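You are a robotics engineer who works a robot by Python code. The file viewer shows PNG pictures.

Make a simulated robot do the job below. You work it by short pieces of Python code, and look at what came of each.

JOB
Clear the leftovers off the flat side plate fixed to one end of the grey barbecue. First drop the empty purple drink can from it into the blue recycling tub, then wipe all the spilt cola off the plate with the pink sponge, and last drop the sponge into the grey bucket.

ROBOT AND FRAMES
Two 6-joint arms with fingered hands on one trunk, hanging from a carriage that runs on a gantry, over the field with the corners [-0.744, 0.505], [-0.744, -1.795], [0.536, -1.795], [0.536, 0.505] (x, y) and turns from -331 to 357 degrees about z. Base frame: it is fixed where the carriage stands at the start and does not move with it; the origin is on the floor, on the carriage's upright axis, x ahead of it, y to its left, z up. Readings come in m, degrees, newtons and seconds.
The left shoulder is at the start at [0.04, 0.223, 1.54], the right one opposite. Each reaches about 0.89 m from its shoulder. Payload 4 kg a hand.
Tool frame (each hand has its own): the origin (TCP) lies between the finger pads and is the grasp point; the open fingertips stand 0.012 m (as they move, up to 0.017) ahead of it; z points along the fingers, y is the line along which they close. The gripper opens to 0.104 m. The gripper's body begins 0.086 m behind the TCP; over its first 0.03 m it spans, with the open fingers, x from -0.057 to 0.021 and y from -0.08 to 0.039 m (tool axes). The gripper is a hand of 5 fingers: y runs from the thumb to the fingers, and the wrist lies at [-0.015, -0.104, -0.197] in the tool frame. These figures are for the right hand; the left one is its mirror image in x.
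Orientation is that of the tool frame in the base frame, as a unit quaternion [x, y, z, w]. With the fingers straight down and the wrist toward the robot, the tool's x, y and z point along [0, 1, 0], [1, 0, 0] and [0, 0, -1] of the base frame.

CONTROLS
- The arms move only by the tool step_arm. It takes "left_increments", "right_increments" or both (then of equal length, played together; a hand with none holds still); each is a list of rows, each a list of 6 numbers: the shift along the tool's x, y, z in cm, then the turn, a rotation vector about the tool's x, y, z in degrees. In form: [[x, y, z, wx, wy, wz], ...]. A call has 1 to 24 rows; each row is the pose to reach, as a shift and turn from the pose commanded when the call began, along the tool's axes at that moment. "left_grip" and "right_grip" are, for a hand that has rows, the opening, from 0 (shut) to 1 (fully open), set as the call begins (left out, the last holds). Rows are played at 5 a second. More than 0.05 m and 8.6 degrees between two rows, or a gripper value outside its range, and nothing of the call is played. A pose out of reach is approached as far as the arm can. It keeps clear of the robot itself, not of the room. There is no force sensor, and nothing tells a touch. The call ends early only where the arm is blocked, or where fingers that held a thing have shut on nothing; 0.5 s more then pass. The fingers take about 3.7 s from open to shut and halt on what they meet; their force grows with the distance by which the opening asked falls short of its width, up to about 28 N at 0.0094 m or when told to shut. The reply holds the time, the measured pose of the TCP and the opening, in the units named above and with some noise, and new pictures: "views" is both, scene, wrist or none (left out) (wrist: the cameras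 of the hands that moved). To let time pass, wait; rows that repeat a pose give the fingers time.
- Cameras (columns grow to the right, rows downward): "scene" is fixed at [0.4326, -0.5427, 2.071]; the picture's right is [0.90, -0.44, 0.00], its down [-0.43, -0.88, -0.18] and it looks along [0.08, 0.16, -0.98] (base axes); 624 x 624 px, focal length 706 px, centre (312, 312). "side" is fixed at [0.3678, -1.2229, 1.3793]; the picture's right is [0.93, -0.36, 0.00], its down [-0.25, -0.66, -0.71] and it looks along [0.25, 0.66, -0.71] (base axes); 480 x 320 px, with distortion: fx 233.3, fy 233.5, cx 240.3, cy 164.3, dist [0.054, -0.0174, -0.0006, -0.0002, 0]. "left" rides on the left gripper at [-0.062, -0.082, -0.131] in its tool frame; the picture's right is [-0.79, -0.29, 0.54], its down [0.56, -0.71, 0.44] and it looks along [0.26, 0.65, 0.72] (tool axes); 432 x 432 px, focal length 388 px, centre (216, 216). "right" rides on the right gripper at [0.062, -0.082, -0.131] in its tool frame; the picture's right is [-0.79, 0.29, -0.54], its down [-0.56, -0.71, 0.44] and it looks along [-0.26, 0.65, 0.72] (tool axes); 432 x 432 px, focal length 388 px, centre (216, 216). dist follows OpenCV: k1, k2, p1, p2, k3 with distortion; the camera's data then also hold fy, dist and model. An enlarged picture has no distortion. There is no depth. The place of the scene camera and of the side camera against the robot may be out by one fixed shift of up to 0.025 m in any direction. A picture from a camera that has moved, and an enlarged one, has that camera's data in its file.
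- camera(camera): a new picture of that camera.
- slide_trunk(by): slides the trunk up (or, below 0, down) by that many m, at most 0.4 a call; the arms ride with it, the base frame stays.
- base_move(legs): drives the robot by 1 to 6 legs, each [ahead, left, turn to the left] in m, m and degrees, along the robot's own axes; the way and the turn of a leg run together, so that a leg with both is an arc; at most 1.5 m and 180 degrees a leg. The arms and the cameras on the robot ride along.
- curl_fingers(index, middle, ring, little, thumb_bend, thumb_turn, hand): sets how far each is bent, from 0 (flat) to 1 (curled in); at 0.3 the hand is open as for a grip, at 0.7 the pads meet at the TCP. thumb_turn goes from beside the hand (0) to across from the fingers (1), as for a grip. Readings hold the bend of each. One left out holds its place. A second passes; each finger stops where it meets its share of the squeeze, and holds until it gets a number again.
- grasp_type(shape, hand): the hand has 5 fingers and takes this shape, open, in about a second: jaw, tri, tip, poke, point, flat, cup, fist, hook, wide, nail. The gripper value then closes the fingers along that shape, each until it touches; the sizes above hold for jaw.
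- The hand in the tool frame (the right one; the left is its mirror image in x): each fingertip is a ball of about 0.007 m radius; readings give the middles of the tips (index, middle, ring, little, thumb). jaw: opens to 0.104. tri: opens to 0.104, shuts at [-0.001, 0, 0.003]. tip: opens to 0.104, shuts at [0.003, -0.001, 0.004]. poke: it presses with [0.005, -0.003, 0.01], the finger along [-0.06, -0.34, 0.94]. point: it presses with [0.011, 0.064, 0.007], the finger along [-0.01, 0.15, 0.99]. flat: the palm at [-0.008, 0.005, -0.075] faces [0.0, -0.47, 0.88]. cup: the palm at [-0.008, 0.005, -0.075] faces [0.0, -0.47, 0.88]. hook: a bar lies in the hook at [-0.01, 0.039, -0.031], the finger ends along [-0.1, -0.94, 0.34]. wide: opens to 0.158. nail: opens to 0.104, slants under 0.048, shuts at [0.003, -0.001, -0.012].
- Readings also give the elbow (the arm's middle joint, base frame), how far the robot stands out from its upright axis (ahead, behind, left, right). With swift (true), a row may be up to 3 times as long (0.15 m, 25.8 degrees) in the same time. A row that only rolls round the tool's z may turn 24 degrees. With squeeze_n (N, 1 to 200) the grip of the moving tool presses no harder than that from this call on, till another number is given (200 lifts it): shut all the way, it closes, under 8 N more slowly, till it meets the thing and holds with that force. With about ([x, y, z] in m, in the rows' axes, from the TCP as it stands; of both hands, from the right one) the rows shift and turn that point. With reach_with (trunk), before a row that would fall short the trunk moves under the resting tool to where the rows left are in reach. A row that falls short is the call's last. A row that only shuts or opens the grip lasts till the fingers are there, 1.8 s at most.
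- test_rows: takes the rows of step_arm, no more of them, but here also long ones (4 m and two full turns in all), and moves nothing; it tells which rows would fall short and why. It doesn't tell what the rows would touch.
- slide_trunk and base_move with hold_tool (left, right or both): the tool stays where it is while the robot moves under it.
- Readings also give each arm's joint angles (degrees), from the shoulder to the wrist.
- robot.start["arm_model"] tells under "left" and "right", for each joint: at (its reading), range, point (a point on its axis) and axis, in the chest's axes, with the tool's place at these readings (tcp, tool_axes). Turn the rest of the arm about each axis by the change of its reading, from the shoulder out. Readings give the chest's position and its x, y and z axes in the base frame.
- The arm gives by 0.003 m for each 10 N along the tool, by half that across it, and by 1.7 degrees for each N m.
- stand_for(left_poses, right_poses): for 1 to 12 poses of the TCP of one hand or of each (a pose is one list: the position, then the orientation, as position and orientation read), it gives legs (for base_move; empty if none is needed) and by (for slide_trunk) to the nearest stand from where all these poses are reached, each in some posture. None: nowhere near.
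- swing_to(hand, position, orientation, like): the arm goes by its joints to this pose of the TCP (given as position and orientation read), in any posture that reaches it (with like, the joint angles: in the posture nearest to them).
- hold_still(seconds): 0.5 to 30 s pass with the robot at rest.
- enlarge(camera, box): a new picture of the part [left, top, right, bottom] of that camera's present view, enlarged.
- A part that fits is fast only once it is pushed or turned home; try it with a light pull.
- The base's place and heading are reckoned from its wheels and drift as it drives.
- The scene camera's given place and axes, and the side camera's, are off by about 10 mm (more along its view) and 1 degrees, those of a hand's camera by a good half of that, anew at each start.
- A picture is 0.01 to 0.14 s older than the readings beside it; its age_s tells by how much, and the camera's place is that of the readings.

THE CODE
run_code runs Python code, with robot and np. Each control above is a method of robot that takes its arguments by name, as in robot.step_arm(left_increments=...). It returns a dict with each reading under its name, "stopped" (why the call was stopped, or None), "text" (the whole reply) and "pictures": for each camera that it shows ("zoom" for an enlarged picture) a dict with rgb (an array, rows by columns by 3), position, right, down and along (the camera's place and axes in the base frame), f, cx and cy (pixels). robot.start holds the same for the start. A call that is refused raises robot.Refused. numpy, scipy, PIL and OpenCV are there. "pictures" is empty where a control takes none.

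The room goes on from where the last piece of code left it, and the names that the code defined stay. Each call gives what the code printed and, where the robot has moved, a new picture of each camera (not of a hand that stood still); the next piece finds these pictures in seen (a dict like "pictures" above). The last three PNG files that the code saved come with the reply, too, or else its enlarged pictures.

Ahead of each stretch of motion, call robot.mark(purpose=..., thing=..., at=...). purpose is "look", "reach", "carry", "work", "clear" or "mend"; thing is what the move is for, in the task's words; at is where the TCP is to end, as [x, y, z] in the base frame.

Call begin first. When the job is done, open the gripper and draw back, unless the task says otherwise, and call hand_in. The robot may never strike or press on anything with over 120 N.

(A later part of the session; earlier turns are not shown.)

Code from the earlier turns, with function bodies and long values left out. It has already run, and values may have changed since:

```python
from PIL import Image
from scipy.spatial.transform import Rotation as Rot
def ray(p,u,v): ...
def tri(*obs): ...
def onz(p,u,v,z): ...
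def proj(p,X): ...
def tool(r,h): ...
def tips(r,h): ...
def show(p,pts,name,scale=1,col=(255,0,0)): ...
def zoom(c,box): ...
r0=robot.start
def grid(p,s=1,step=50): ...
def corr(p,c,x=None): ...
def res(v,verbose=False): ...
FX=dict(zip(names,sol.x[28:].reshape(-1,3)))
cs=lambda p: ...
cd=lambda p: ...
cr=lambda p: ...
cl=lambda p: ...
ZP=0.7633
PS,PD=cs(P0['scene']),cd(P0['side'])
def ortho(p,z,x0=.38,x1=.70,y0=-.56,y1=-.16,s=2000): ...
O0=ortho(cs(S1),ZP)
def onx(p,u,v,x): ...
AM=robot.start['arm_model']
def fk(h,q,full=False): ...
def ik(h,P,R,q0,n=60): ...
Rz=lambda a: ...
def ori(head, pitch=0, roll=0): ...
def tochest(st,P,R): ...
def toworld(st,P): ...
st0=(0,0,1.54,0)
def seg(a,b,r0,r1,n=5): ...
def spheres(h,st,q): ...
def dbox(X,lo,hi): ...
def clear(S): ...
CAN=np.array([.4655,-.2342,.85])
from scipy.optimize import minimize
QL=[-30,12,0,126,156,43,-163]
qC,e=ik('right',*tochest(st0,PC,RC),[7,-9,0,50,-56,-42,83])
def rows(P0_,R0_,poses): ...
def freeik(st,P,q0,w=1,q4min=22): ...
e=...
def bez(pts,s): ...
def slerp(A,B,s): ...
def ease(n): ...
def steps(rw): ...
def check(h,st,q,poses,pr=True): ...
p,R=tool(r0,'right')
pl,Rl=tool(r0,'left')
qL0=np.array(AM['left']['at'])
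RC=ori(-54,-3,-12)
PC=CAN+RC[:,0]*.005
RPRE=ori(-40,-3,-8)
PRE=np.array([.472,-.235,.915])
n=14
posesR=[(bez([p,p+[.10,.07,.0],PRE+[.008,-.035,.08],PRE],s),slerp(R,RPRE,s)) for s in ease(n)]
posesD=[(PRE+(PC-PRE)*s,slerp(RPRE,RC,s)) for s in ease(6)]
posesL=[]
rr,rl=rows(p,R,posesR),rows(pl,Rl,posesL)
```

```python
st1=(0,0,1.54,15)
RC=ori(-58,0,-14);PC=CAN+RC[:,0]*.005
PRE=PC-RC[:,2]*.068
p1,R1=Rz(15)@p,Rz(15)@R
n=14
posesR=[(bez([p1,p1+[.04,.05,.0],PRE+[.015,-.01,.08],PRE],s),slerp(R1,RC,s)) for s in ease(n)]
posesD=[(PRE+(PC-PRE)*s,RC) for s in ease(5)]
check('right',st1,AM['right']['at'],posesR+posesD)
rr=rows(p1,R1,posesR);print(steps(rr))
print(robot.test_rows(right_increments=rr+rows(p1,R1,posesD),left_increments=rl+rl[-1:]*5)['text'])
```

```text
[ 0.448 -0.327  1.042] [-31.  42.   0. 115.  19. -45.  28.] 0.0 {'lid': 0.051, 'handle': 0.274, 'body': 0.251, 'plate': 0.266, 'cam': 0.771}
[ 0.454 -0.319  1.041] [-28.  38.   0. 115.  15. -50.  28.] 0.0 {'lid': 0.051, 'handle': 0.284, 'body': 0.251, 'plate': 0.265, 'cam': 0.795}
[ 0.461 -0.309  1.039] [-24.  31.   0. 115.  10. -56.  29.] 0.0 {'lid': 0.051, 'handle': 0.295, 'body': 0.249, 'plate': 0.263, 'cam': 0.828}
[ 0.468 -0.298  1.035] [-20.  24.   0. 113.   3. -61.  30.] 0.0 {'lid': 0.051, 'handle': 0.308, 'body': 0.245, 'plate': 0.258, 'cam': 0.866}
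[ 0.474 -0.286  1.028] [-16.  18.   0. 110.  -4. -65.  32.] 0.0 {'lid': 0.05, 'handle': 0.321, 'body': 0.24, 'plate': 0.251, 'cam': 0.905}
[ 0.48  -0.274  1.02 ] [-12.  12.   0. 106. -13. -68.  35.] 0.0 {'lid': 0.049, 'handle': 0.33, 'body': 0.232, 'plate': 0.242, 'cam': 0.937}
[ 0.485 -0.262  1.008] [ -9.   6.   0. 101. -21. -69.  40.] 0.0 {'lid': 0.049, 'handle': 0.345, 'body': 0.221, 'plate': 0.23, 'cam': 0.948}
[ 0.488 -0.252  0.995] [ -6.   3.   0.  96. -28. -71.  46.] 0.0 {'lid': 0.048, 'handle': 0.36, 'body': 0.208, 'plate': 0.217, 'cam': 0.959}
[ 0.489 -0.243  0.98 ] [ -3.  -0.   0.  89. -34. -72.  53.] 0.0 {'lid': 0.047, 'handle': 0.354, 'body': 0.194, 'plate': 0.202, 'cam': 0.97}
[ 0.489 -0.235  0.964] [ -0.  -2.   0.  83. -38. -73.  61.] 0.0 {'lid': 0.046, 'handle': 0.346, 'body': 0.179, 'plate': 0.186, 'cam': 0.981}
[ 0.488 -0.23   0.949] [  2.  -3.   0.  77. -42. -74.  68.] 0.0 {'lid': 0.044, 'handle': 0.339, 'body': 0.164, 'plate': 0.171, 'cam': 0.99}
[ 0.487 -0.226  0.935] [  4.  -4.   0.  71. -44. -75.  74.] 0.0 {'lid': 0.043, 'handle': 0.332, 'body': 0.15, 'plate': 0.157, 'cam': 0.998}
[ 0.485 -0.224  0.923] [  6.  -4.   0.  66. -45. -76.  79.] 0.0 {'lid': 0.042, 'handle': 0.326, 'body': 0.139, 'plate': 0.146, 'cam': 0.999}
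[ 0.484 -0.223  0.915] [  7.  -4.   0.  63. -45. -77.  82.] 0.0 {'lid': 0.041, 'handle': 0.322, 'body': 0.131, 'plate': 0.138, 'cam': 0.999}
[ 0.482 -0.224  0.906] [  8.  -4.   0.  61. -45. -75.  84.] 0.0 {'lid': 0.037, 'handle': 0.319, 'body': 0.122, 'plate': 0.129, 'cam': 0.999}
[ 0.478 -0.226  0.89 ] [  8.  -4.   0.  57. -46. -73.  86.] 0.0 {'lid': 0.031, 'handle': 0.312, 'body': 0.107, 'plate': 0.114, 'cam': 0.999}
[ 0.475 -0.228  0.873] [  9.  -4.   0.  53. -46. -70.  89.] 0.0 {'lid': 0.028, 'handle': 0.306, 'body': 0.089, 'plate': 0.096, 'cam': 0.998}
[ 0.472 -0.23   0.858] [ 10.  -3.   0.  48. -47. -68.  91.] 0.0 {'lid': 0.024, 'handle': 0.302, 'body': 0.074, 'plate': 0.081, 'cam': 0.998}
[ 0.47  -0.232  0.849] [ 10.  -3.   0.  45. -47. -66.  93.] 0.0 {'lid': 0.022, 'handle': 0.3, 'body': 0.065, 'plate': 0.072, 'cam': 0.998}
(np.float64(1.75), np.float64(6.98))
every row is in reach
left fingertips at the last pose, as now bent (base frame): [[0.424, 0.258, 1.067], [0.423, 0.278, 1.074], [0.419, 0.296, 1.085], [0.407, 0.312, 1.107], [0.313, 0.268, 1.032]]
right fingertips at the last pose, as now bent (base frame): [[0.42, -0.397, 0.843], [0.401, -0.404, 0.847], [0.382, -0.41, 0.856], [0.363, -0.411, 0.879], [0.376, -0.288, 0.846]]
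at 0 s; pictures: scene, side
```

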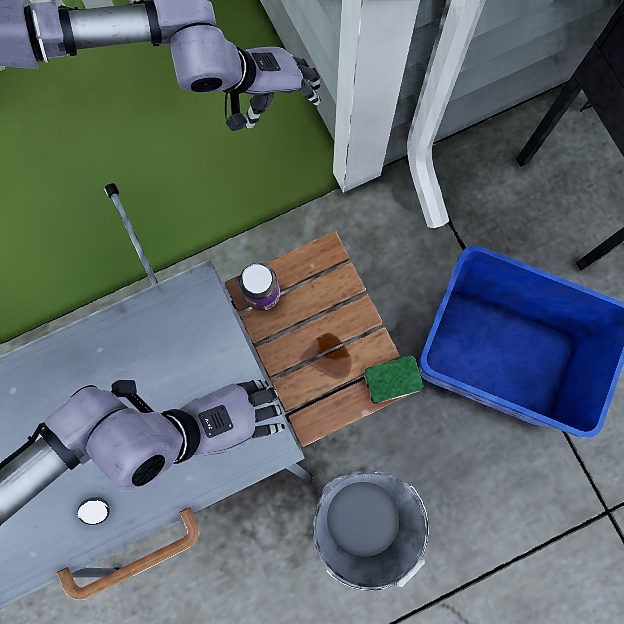

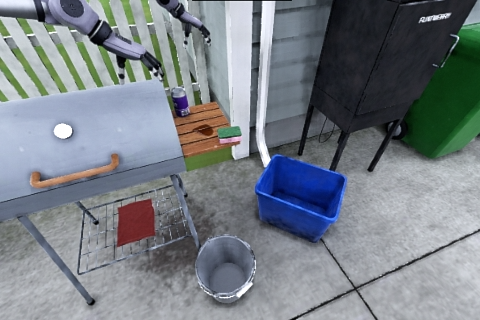

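```python
f=onx(PD,207,90,.87);print('fence at',f);assert f[1]>.65
def stand(r):
    c=r['chest position'];return (c[0],c[1],c[2],np.degrees(np.arctan2(r['chest axes'][0][1],r['chest axes'][0][0])))
def brief(r):
    for k in ('stopped','t','right_position','right_orientation','right_opening','right_bend','right_joint angles','left_position','robot x, y, heading','chest position'):print(k,r.get(k))
robot.mark(purpose='reach',thing='empty purple drink can',at=PC.tolist())
r=robot.base_move(legs=[[0,0,15]]);brief(r);print(stand(r))
assert r['stopped'] is None
p1,R1=tool(r,'right')
posesR=[(bez([p1,p1+[.04,.05,.0],PRE+[.015,-.01,.08],PRE],s),slerp(R1,RC,s)) for s in ease(14)]
r=robot.step_arm(right_increments=rows(p1,R1,posesR),left_increments=rl,views='both');brief(r)
Za=zoom('scene',[190,210,340,360]);Zb=zoom('side',[130,50,235,120])
T=tips(r,'right')
Image.fromarray(show(cs(Za),list(T)+[FX['can']],None)).save('a.png');Image.fromarray(show(cd(Zb),list(T)+[FX['can']],None,2)).save('b.png')
Image.fromarray(show(cr(r['pictures']['right']),list(T)+[FX['can']],None,2)).save('c.png')
```

```text
fence at [0.87   1.0056 0.2112]
stopped None
t 1.4
right_position [0.4439, -0.3309, 1.0416]
right_orientation [0.608, 0.794, 0.0, 0.0]
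right_opening 0.1039
right_bend [0.3, 0.3, 0.3, 0.3, 0.3, 0.98]
right_joint angles [-33.5, 45.3, 0.0, 115.1, 21.2, -41.1, 27.3]
left_position [0.6034, 0.1496, 0.9814]
robot x, y, heading [0.0009, -0.001, 14.8]
chest position [0.0001, 0.0, 1.5395]
(0.0001, 0.0, 1.5395, np.float64(15.129987126690736))
stopped None
t 4.6
right_position [0.4845, -0.2201, 0.9148]
right_orientation [0.954, 0.274, -0.117, 0.035]
right_opening 0.1039
right_bend [0.3, 0.3, 0.3, 0.3, 0.3, 0.98]
right_joint angles [7.7, -4.5, 0.0, 62.5, -45.3, -76.8, 82.5]
left_position [0.2851, 0.3523, 1.0526]
robot x, y, heading [0.0009, -0.001, 14.8]
chest position [0.0001, 0.0001, 1.5395]
at 5 s; pictures: scene, right, left, side, a.png, b.png, c.png
```

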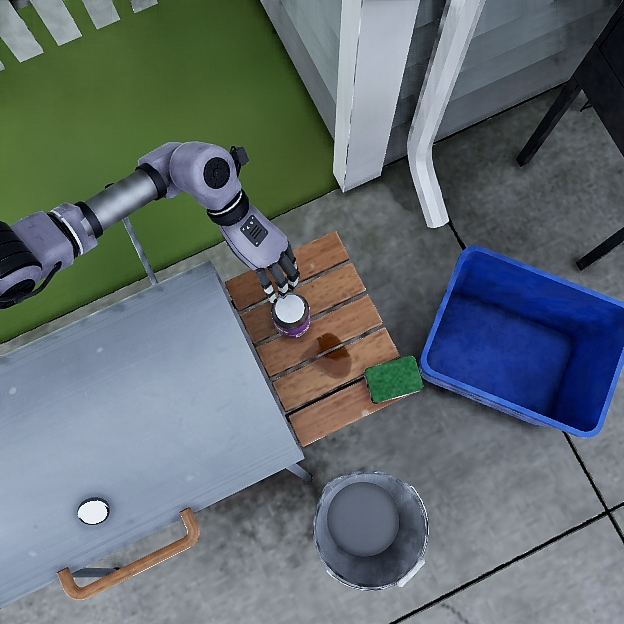

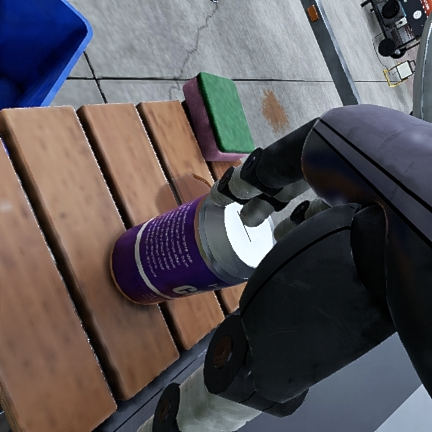

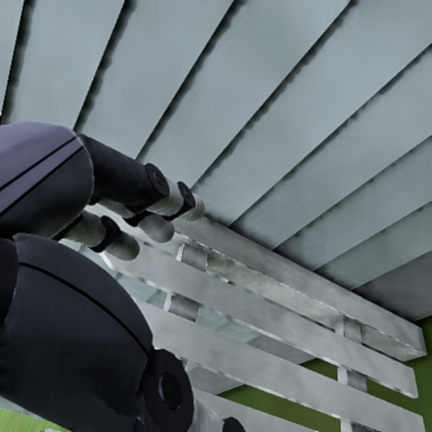

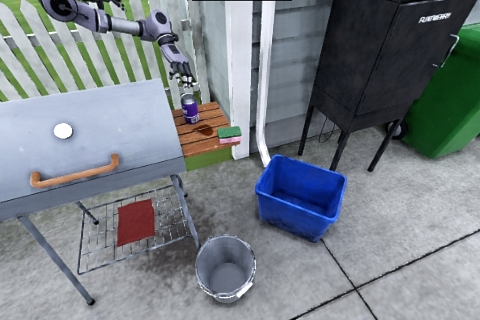

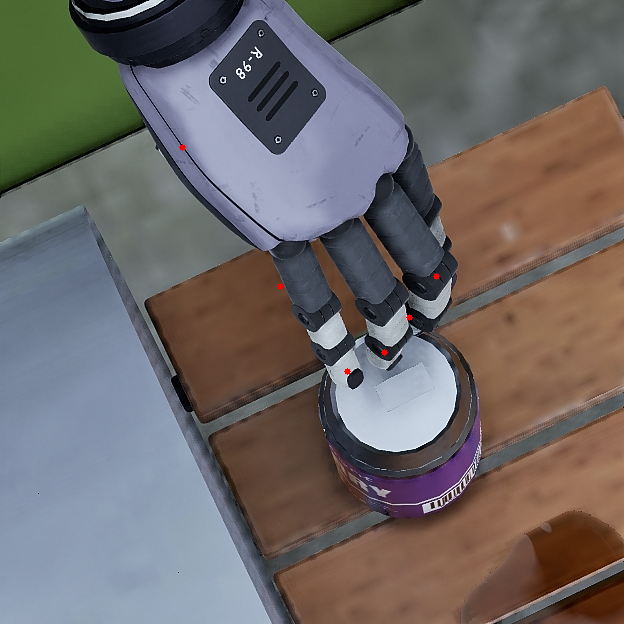

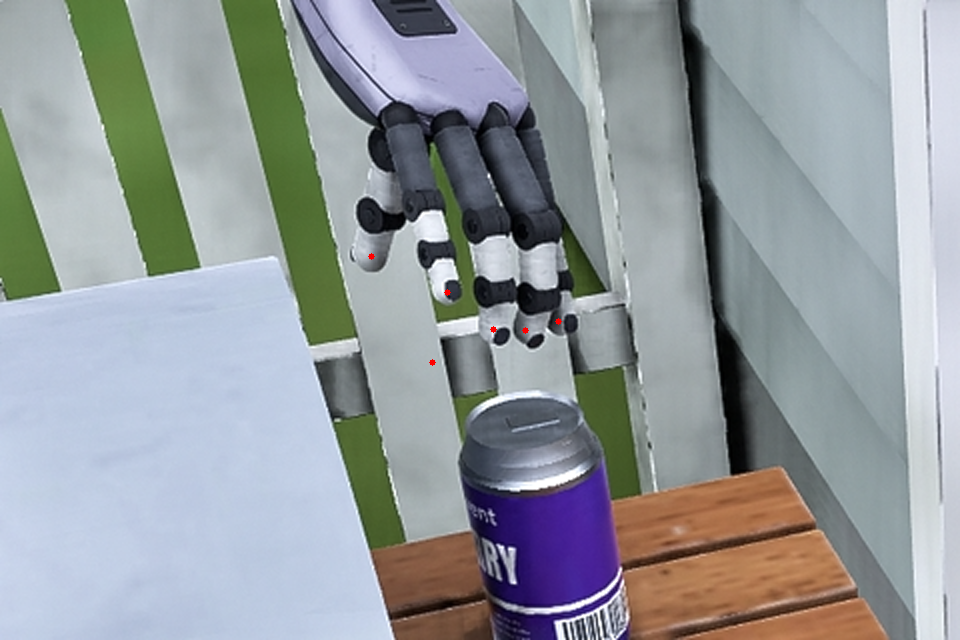

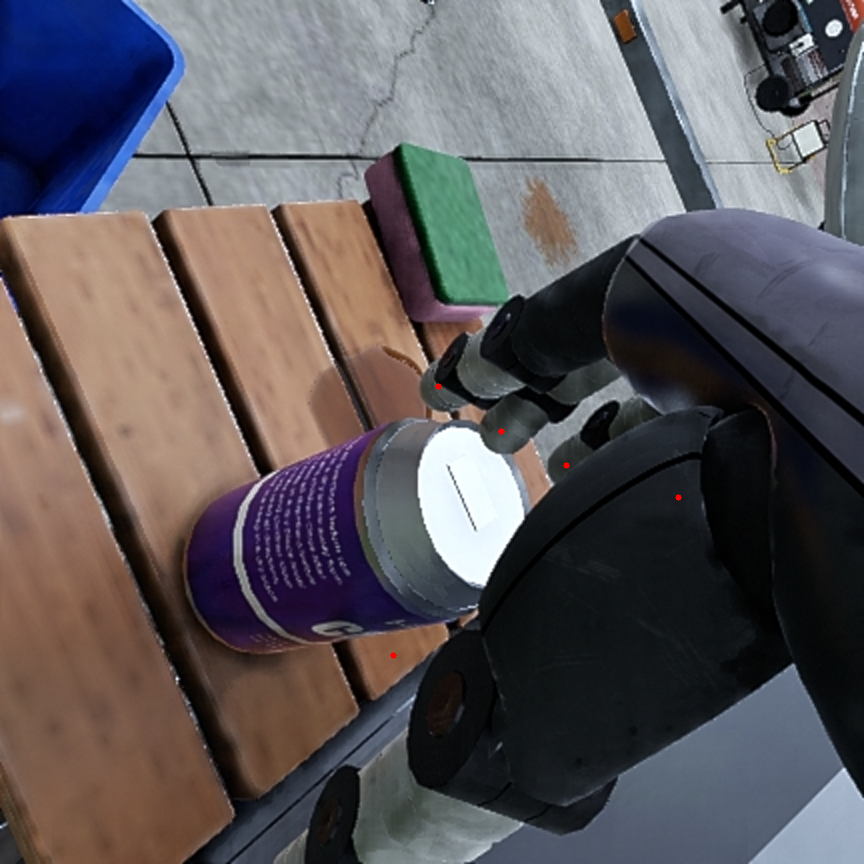

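```python
Ra=cr(r['pictures']['right'])
print(tri((cs(Za),397,392),(cd(Zb),525/2,422/2)),tri((cs(Za),397,392),(cd(Zb),525/2,422/2),(Ra,472/2,507/2)))
print(T)
S1b=zoom('scene',[200,210,450,460])
O1=ortho(cs(S1b),ZP)
Image.fromarray(np.hstack([O0,O1])).save('a.png')
Image.fromarray(np.hstack([ortho(cs(Za),.886),ortho(cs(S1b),.886)])).save('b.png')
```

```text
(array([ 0.493 , -0.2948,  0.8791]), [0.0028, 0.0028]) (array([ 0.4904, -0.2948,  0.8796]), [0.0003, 0.0054, 0.005])
[[ 0.5233 -0.2639  0.9092]
 [ 0.5059 -0.2757  0.9139]
 [ 0.4902 -0.2863  0.9219]
 [ 0.4726 -0.2925  0.9455]
 [ 0.4527 -0.1709  0.9132]]
at 5 s; pictures: a.png, b.png
```

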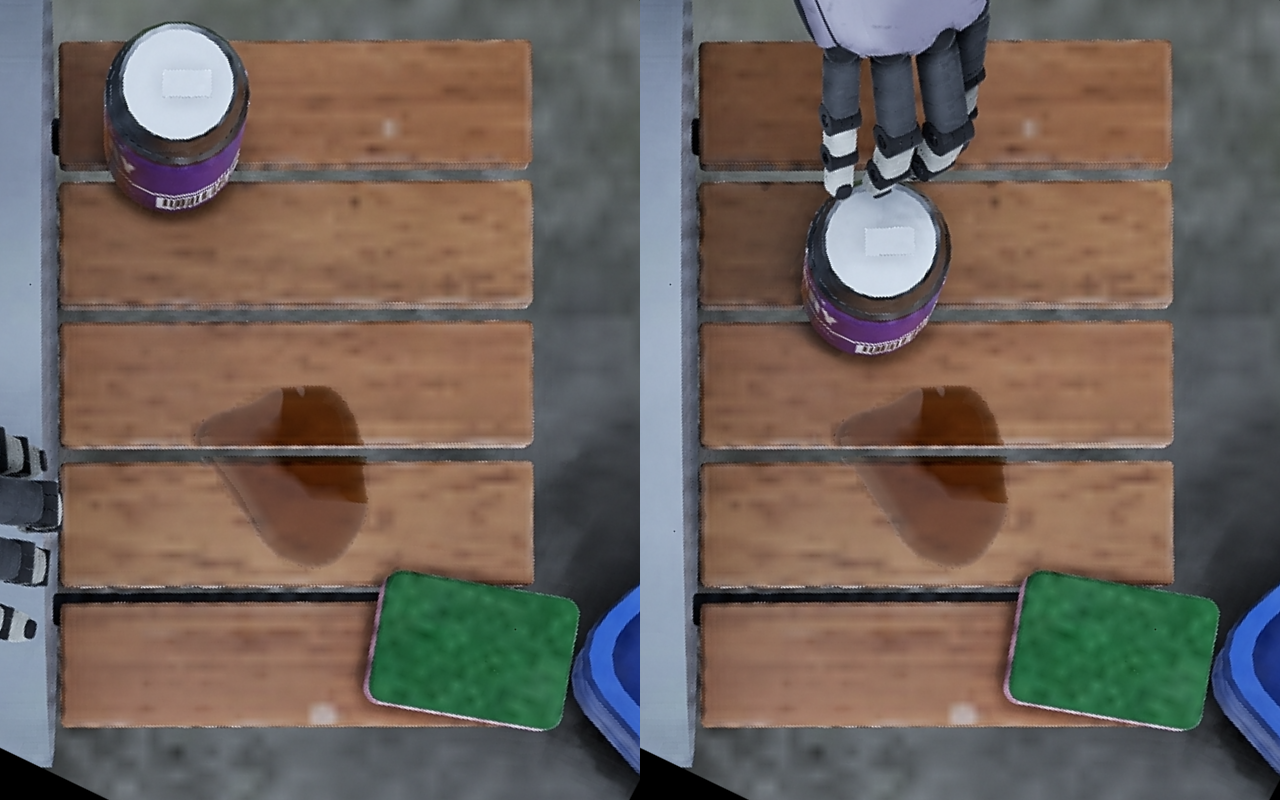

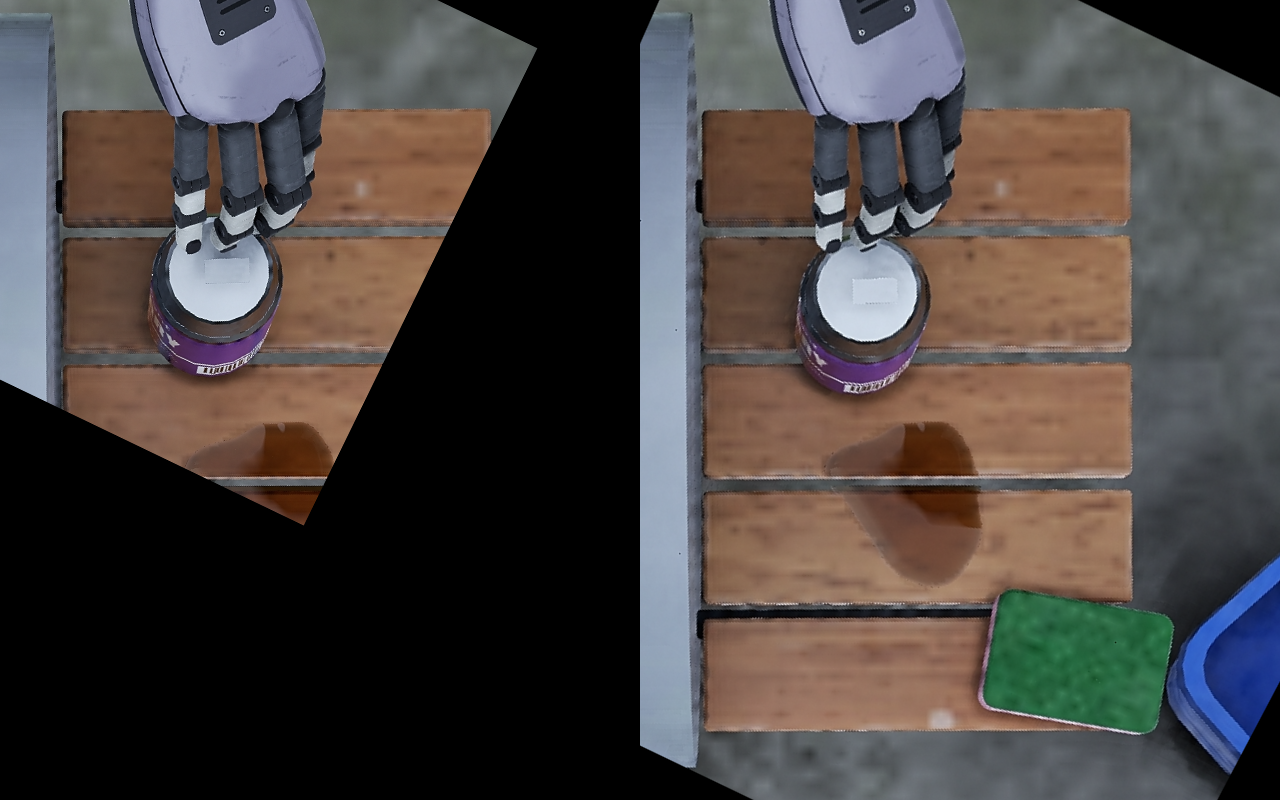

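```python
Za=zoom('scene',[190,210,340,360]);Zb=zoom('side',[130,65,235,135]);Ra=cr(robot.camera(camera='right')['pictures']['right'])
c=np.array([.4935,-.306,.886])
circ=lambda c,rad,z:[np.array([c[0]+rad*np.cos(a),c[1]+rad*np.sin(a),z]) for a in np.linspace(0,2*np.pi,16,endpoint=False)]
pts=circ(c,.026,.886)+circ(c,.033,.772)+[c]
Image.fromarray(show(cs(Za),pts,None)).save('a.png');Image.fromarray(show(cd(Zb),pts,None,2)).save('b.png');Image.fromarray(show(Ra,pts,None,2)).save('c.png')
```

```text
at 5 s; pictures: a.png, b.png, c.png
```

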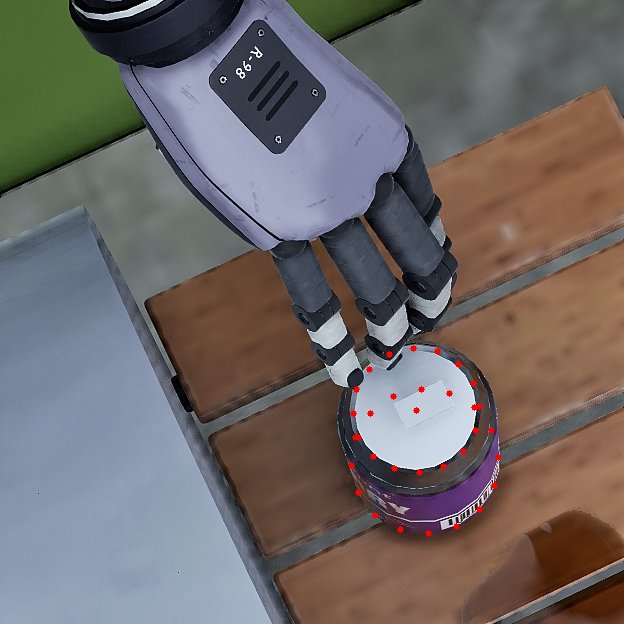

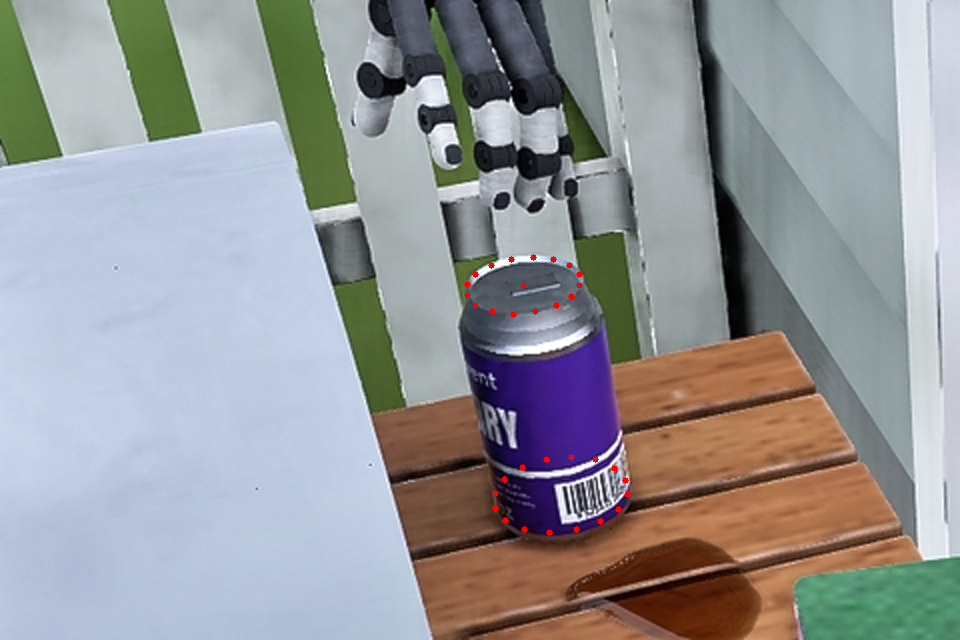

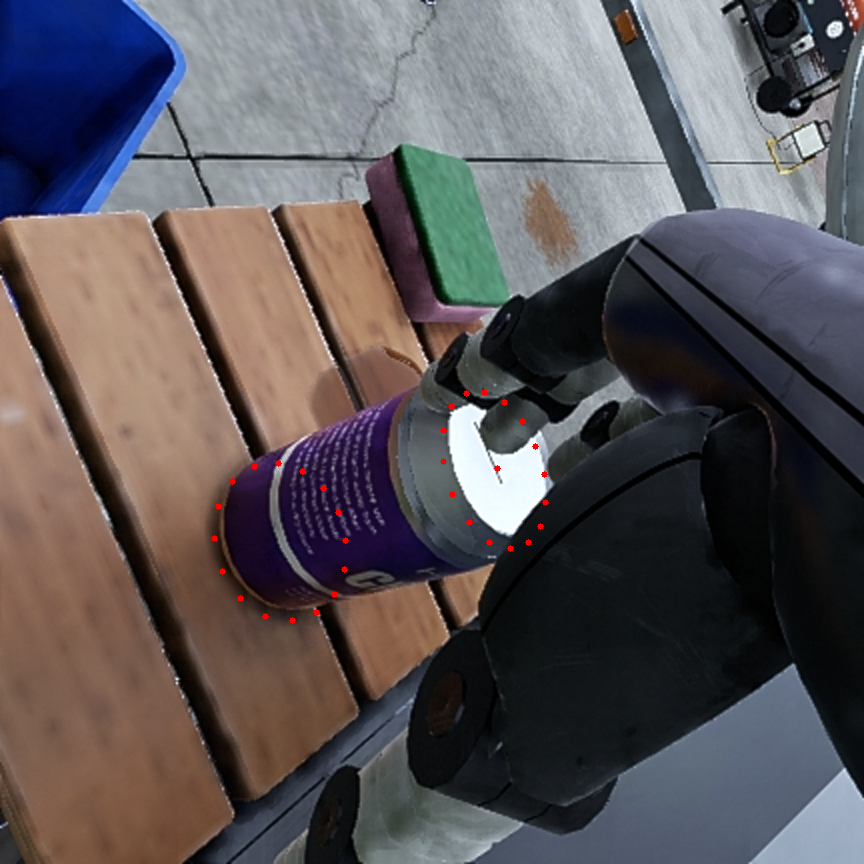

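```python
CAN=np.array([.494,-.3065,.848])
RC=ori(-56,0,-6);PC=CAN+RC[:,0]*.005
p1,R1=tool(r,'right');st1=stand(r)
top=np.array([PC[0]+.004,PC[1]+.001,.92])
poses=[(bez([p1,top+[0,0,.004],top,PC-RC[:,2]*.04,PC],s),slerp(R1,RC,s)) for s in np.r_[.04,.1,.18,.28,.4,.53,.66,.78,.88,.95,1]]
Q=check('right',st1,r['right_joint angles'],poses)
def cancl(S):
    a=np.hypot(S[:,0]-CAN[0],S[:,1]-CAN[1])-.033;b=S[:,2]-.886
    return (np.hypot(np.maximum(a,0),np.maximum(b,0))-S[:,3]).min()
cc=[round(cancl(spheres('right',st1,q)),3) for q in Q];print(cc)
assert min(cc)>.005 and min(clear(spheres('right',st1,q))['lid'] for q in Q)>.015
robot.mark(purpose='reach',thing='empty purple drink can',at=PC.tolist())
r=robot.step_arm(right_increments=rows(p1,R1,poses),views='wrist');brief(r)
Za=zoom('scene',[210,230,360,380]);Zb=zoom('side',[140,70,245,140])
```

```text
[ 0.487 -0.233  0.916] [  7.  -3.   0.  64. -44. -76.  82.] 0.0 {'lid': 0.042, 'handle': 0.32, 'body': 0.134, 'plate': 0.139, 'cam': 0.998}
[ 0.491 -0.249  0.918] [  7.  -1.   0.  65. -42. -76.  81.] 0.0 {'lid': 0.043, 'handle': 0.313, 'body': 0.136, 'plate': 0.141, 'cam': 0.985}
[ 0.494 -0.265  0.919] [  6.   1.   0.  66. -40. -75.  80.] 0.0 {'lid': 0.047, 'handle': 0.307, 'body': 0.138, 'plate': 0.142, 'cam': 0.969}
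[ 0.497 -0.28   0.918] [  6.   3.   0.  66. -38. -74.  80.] 0.0 {'lid': 0.05, 'handle': 0.302, 'body': 0.139, 'plate': 0.141, 'cam': 0.956}
[ 0.5   -0.292  0.914] [  5.   4.   0.  66. -36. -72.  80.] 0.0 {'lid': 0.052, 'handle': 0.297, 'body': 0.136, 'plate': 0.138, 'cam': 0.947}
[ 0.501 -0.298  0.906] [  5.   5.   0.  64. -36. -69.  81.] 0.0 {'lid': 0.053, 'handle': 0.293, 'body': 0.129, 'plate': 0.13, 'cam': 0.944}
[ 0.501 -0.301  0.894] [  5.   5.   0.  62. -36. -66.  83.] 0.0 {'lid': 0.053, 'handle': 0.29, 'body': 0.119, 'plate': 0.118, 'cam': 0.946}
[ 0.5   -0.302  0.88 ] [  5.   5.   0.  59. -36. -63.  85.] 0.0 {'lid': 0.044, 'handle': 0.287, 'body': 0.106, 'plate': 0.104, 'cam': 0.951}
[ 0.5   -0.303  0.866] [  6.   5.   0.  55. -37. -60.  88.] 0.0 {'lid': 0.036, 'handle': 0.285, 'body': 0.094, 'plate': 0.09, 'cam': 0.956}
[ 0.499 -0.303  0.855] [  6.   5.   0.  52. -38. -57.  90.] 0.0 {'lid': 0.031, 'handle': 0.284, 'body': 0.085, 'plate': 0.08, 'cam': 0.961}
[ 0.498 -0.304  0.847] [  7.   5.   0.  49. -39. -55.  91.] 0.0 {'lid': 0.029, 'handle': 0.283, 'body': 0.079, 'plate': 0.072, 'cam': 0.964}
[np.float64(0.019), np.float64(0.019), np.float64(0.02), np.float64(0.022), np.float64(0.023), np.float64(0.021), np.float64(0.018), np.float64(0.017), np.float64(0.015), np.float64(0.014), np.float64(0.009)]
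stopped None
t 7.4
right_position [0.4975, -0.3057, 0.8482]
right_orientation [0.955, 0.291, -0.05, 0.013]
right_opening 0.1039
right_bend [0.3, 0.3, 0.3, 0.3, 0.3, 0.98]
right_joint angles [6.9, 5.6, 0.0, 49.4, -38.7, -55.2, 91.4]
left_position [0.2854, 0.3522, 1.0524]
robot x, y, heading [0.0009, -0.001, 14.8]
chest position [0.0002, 0.0001, 1.5395]
at 7 s; pictures: scene, right, side, 038_zoom.png, 039_zoom.png
```

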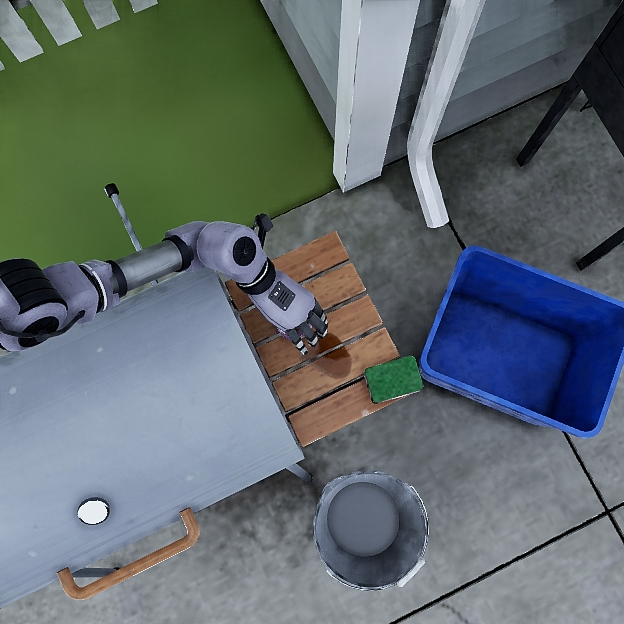

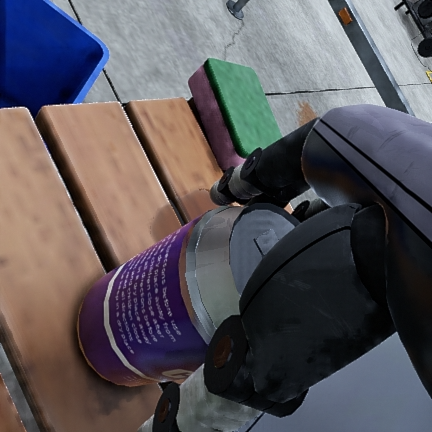

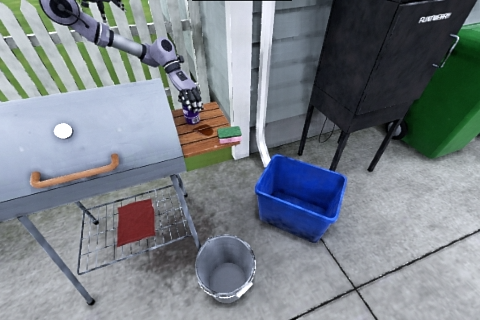

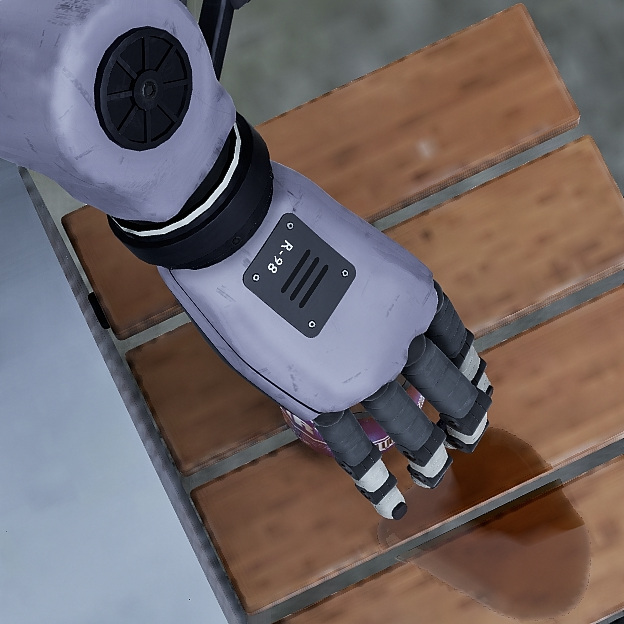

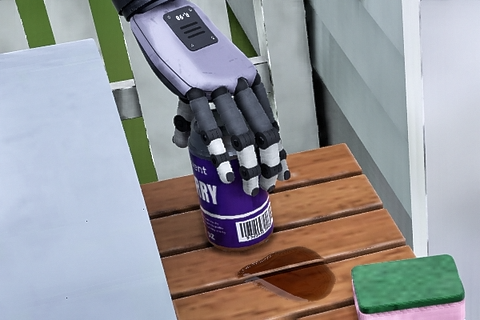

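```python
r=robot.step_arm(right_increments=[[0]*6],right_grip=0,squeeze_n=9,views='wrist');brief(r);print(r['right_fingertips'])
Zb=zoom('side',[140,70,245,140])
```

```text
stopped None
t 9.9
right_position [0.4973, -0.3057, 0.8481]
right_orientation [0.955, 0.291, -0.05, 0.013]
right_opening 0.0683
right_bend [0.37, 0.45, 0.45, 0.45, 0.5, 1.0]
right_joint angles [6.9, 5.6, 0.0, 49.3, -38.8, -55.2, 91.4]
left_position [0.2853, 0.3523, 1.0524]
robot x, y, heading [0.0009, -0.001, 14.8]
chest position [0.0001, 0.0001, 1.5395]
[[0.0099, 0.045, 0.0064], [-0.0102, 0.0388, 0.004], [-0.0292, 0.0394, 0.0001], [-0.0515, 0.0397, -0.0125], [0.0013, -0.0339, 0.003]]
at 10 s; pictures: scene, right, side, 042_zoom.png
```

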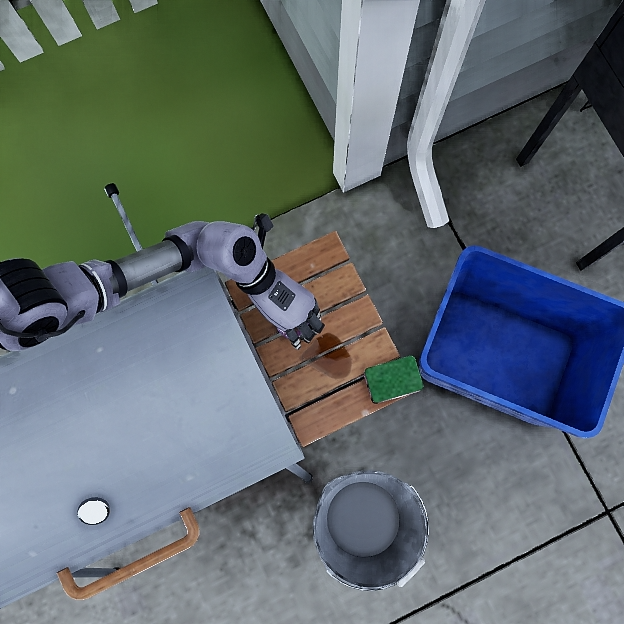

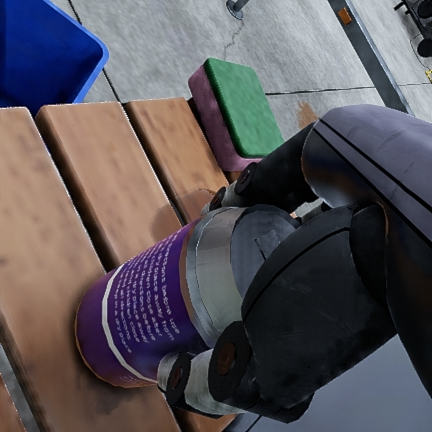

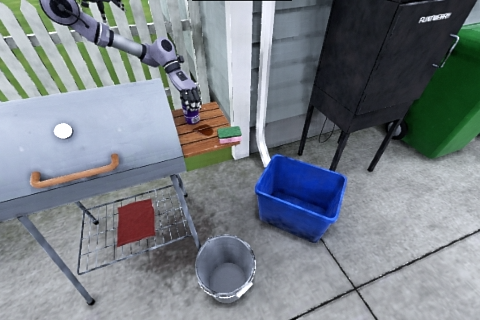

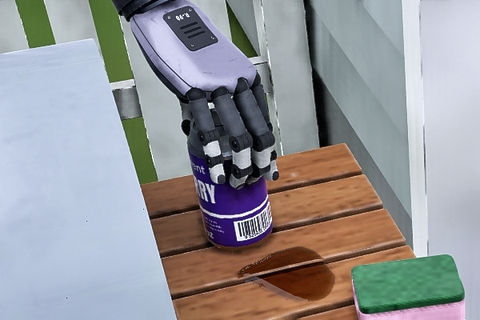

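```python
c=robot.camera(camera='side');print(c['text'],[k for k in c])
PDc=cd(c['pictures']['side'])
pts=[[x,y,z] for x in (-.245,-.2,-.15,-.1,-.05,0) for y,z in[(-.348,.979),(-.25,1.1),(-.543,.78)]]
for P in pts:print(P,proj(PDc,P).round(),proj(PS,P).round())
print('feet',onz(PDc,90,301,0),onz(PDc,95,222,0),onz(PS,307,478,0),onz(PS,111,190,0))
Image.fromarray(show(PDc,pts,None,3)).save('a.png')
```

```text
taken ['stopped', 'text', 'taken', 'pictures']
[-0.245, -0.348, 0.979] [-66. 119.] [-150.  532.]
[-0.245, -0.25, 1.1] [-88.  65.] [-231.  473.]
[-0.245, -0.543, 0.78] [-37. 210.] [-39. 626.]
[-0.2, -0.348, 0.979] [-47. 115.] [-121.  518.]
[-0.2, -0.25, 1.1] [-68.  62.] [-199.  458.]
[-0.2, -0.543, 0.78] [-18. 205.] [-14. 614.]
[-0.15, -0.348, 0.979] [-27. 112.] [-89. 503.]
[-0.15, -0.25, 1.1] [-47.  59.] [-163.  442.]
[-0.15, -0.543, 0.78] [  2. 200.] [ 13. 601.]
[-0.1, -0.348, 0.979] [ -7. 109.] [-57. 488.]
[-0.1, -0.25, 1.1] [-27.  57.] [-128.  426.]
[-0.1, -0.543, 0.78] [ 21. 196.] [ 40. 587.]
[-0.05, -0.348, 0.979] [ 13. 106.] [-26. 474.]
[-0.05, -0.25, 1.1] [-6. 55.] [-93. 410.]
[-0.05, -0.543, 0.78] [ 40. 191.] [ 67. 574.]
[0, -0.348, 0.979] [ 32. 103.] [  5. 459.]
[0, -0.25, 1.1] [13. 52.] [-58. 394.]
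[0, -0.543, 0.78] [ 58. 186.] [ 94. 561.]
feet [-0.2216 -0.587   0.    ] [-0.2226 -0.0868  0.    ] [ 0.377  -0.5956  0.    ] [0.2042 0.4521 0.    ]
at 10 s; pictures: a.png
```

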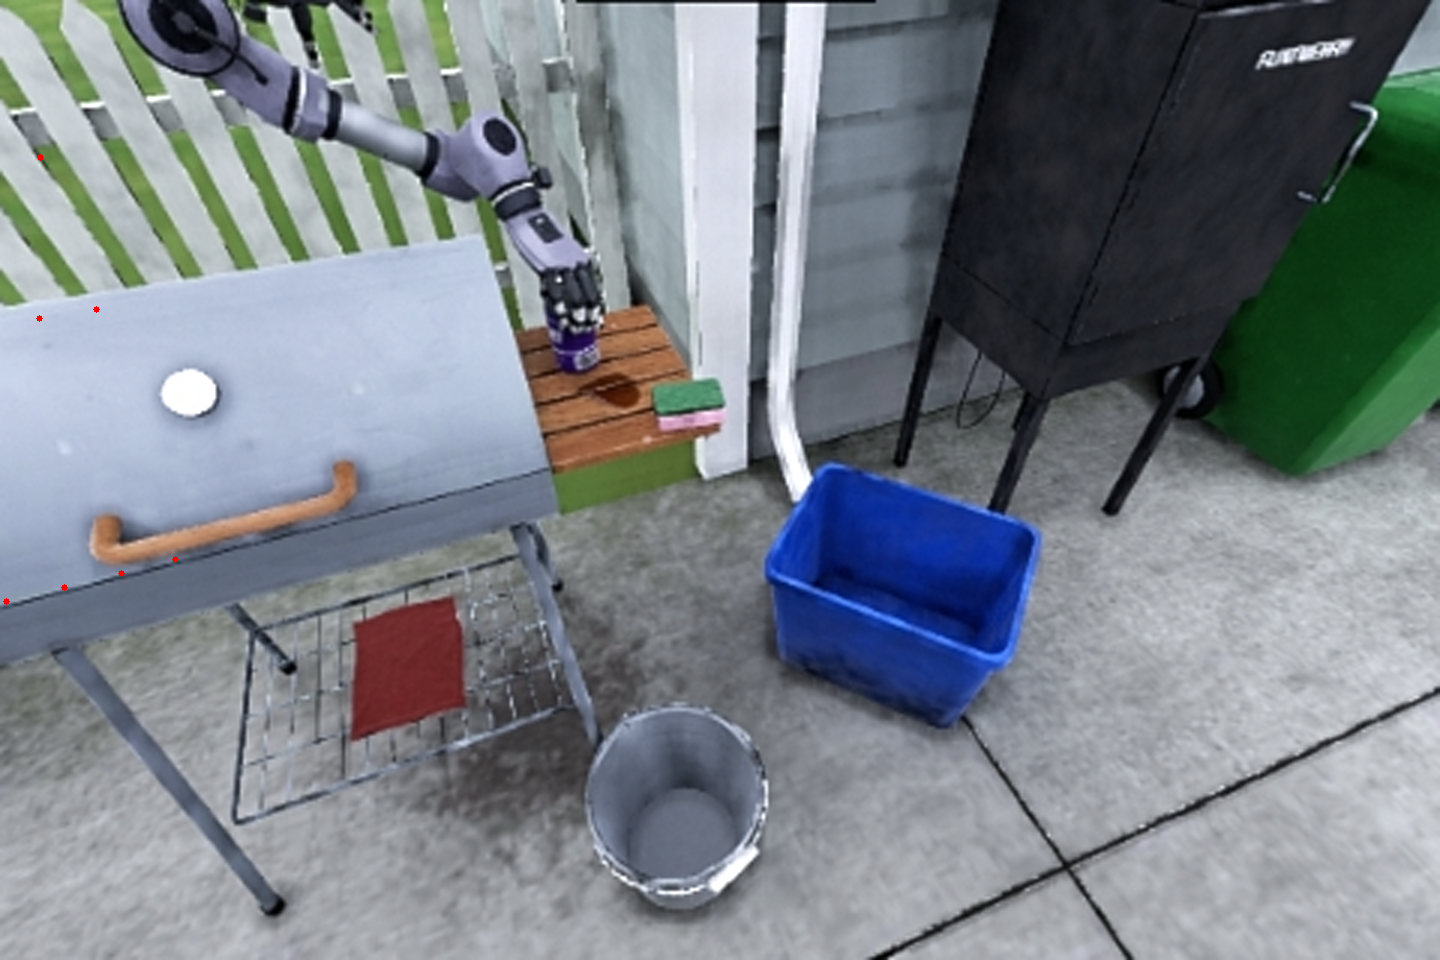

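```python
p1,R1=tool(r,'right');st1=stand(r)
E=np.array([.53,-.33,.985]);RE=ori(-50,0,-6)
poses=[(bez([p1,p1+[0,0,.08],E],s),slerp(R1,RE,s*s)) for s in ease(7)]
Q=check('right',st1,r['right_joint angles'],poses)
robot.mark(purpose='carry',thing='empty purple drink can',at=[1.01,-.54,.44])
r=robot.step_arm(right_increments=rows(p1,R1,poses),views='wrist');brief(r);print(r['right_fingertips'])
Zb=zoom('side',[140,50,260,130])
```

```text
[ 0.498 -0.306  0.862] [  5.   6.   0.  55. -37. -58.  88.] 0.0 {'lid': 0.03, 'handle': 0.282, 'body': 0.09, 'plate': 0.086, 'cam': 0.955}
[ 0.499 -0.307  0.884] [  3.   6.   0.  62. -35. -62.  85.] 0.0 {'lid': 0.041, 'handle': 0.284, 'body': 0.109, 'plate': 0.108, 'cam': 0.944}
[ 0.503 -0.31   0.909] [  2.   7.   0.  69. -32. -66.  81.] 0.0 {'lid': 0.053, 'handle': 0.291, 'body': 0.133, 'plate': 0.134, 'cam': 0.931}
[ 0.509 -0.314  0.935] [  1.   8.   0.  74. -30. -70.  77.] 0.0 {'lid': 0.058, 'handle': 0.302, 'body': 0.158, 'plate': 0.159, 'cam': 0.917}
[ 0.517 -0.32   0.958] [  1.  10.   0.  79. -28. -72.  73.] 0.0 {'lid': 0.065, 'handle': 0.315, 'body': 0.182, 'plate': 0.182, 'cam': 0.904}
[ 0.525 -0.326  0.975] [  1.  11.   0.  81. -26. -74.  70.] 0.0 {'lid': 0.072, 'handle': 0.327, 'body': 0.2, 'plate': 0.2, 'cam': 0.894}
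[ 0.53  -0.33   0.985] [  2.  12.   0.  83. -25. -75.  69.] 0.0 {'lid': 0.077, 'handle': 0.327, 'body': 0.211, 'plate': 0.21, 'cam': 0.887}
stopped None
t 11.8
right_position [0.5291, -0.3297, 0.9845]
right_orientation [0.938, 0.343, -0.052, 0.017]
right_opening 0.0682
right_bend [0.37, 0.46, 0.45, 0.45, 0.49, 1.0]
right_joint angles [1.7, 12.1, 0.0, 82.5, -24.5, -74.4, 68.3]
left_position [0.2853, 0.3524, 1.0524]
robot x, y, heading [0.0009, -0.001, 14.8]
chest position [0.0001, 0.0002, 1.5394]
[[0.0097, 0.0441, 0.0064], [-0.0102, 0.0388, 0.004], [-0.0292, 0.0394, 0.0001], [-0.0515, 0.0397, -0.0125], [0.0013, -0.0339, 0.003]]
at 12 s; pictures: scene, right, side, 046_zoom.png
```

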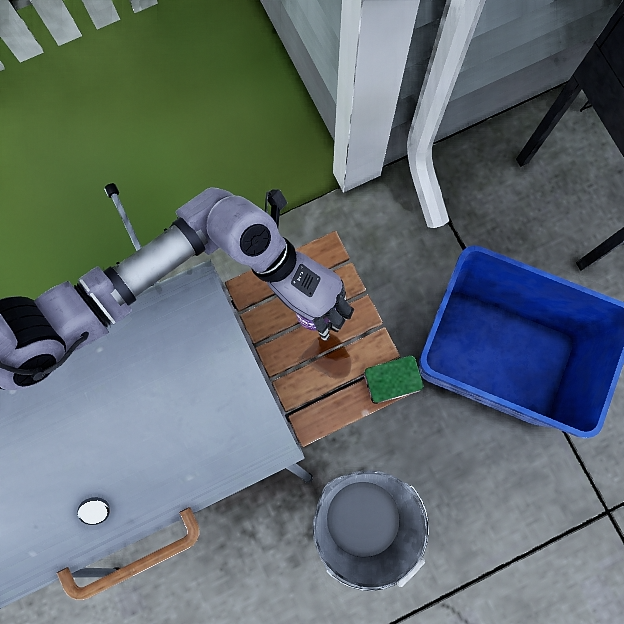

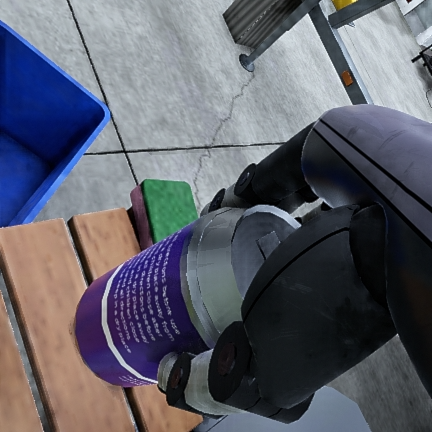

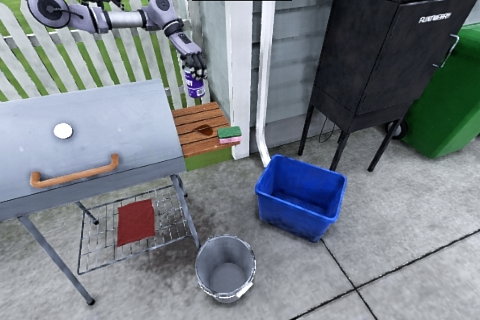

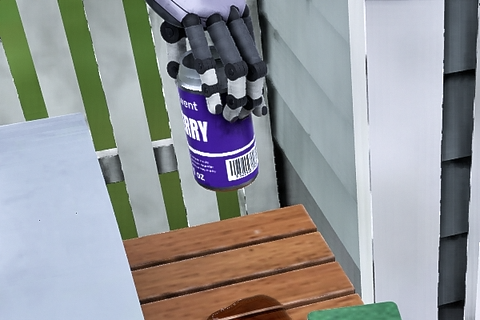

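```python
def leg(a,b):
    th=b[2]-a[2];d=np.array([b[0]-a[0],b[1]-a[1],0]);v=Rz(-a[2]-th/2)@d/np.sinc(np.radians(th/2)/np.pi);return [float(v[0]),float(v[1]),float(th)]
def along(a,l,s):
    th=l[2]*s;d=Rz(a[2]+th/2)@np.array([l[0]*s,l[1]*s,0])*np.sinc(np.radians(th/2)/np.pi);return (a[0]+d[0],a[1]+d[1],a[2]+th)
A=(0,0,15.1);B=(.14,-.62,35);C=(.43,-.98,110)
ok=True
for a,b in((A,B),(B,C)):
    l=leg(a,b);print(l)
    for s in np.linspace(0,1,6):
        x,y,h=along(a,l,s);st=(x,y,1.54,h)
        cR=clear(spheres('right',st,r['right_joint angles']));cL=clear(spheres('left',st,r['left_joint angles']))
        print(np.round(st,2),toworld(st,fk('right',r['right_joint angles'])[0]).round(2),toworld(st,fk('left',r['left_joint angles'])[0]).round(2),min(cR.values()),min(cL.values()))
        ok&=min(cR.values())>.03 and min(cL.values())>.03
assert ok
r=robot.base_move(legs=[leg(A,B)]);brief(r);print(stand(r))
```

```text
[-0.1363665612340167, -0.6240913687476717, 19.9]
[ 0.    0.    1.54 15.1 ] [ 0.53 -0.33  0.98] [0.28 0.35 1.05] 0.076 0.432
[ 0.01 -0.13  1.54 19.08] [ 0.56 -0.42  0.98] [0.27 0.24 1.05] 0.105 0.337
[ 0.03 -0.25  1.54 23.06] [ 0.6  -0.51  0.98] [0.26 0.14 1.05] 0.144 0.251
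[ 0.06 -0.38  1.54 27.04] [ 0.64 -0.59  0.98] [0.26 0.03 1.05] 0.189 0.179
[ 0.09 -0.5   1.54 31.02] [ 0.69 -0.67  0.98] [ 0.27 -0.08  1.05] 0.239 0.129
[ 0.14 -0.62  1.54 35.  ] [ 0.75 -0.75  0.98] [ 0.29 -0.19  1.05] 0.291 0.071
[-0.27537705849830146, -0.4137449341031693, 75.0]
[ 0.14 -0.62  1.54 35.  ] [ 0.75 -0.75  0.98] [ 0.29 -0.19  1.05] 0.291 0.071
[ 0.16 -0.72  1.54 50.  ] [ 0.78 -0.69  0.98] [ 0.19 -0.27  1.05] 0.266 0.044
[ 0.2  -0.81  1.54 65.  ] [ 0.79 -0.62  0.98] [ 0.11 -0.36  1.05] 0.243 0.049
[ 0.26 -0.89  1.54 80.  ] [ 0.78 -0.55  0.98] [ 0.06 -0.48  1.05] 0.227 0.088
[ 0.34 -0.94  1.54 95.  ] [ 0.76 -0.48  0.98] [ 0.04 -0.6   1.05] 0.217 0.139
[  0.43  -0.98   1.54 110.  ] [ 0.71 -0.42  0.98] [ 0.05 -0.73  1.05] 0.211 0.143
stopped None
t 15.4
right_position [0.7544, -0.7562, 0.9835]
right_orientation [0.864, 0.5, -0.047, 0.026]
right_opening 0.0682
right_bend [0.37, 0.46, 0.45, 0.45, 0.49, 1.0]
right_joint angles [1.7, 12.0, 0.0, 82.4, -24.5, -74.3, 68.4]
left_position [0.2918, -0.1978, 1.0526]
robot x, y, heading [0.1451, -0.6306, 35.2]
chest position [0.1456, -0.6282, 1.541]
(0.1456, -0.6282, 1.541, np.float64(35.12204456080546))
at 15 s; pictures: scene, right, left, side
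```

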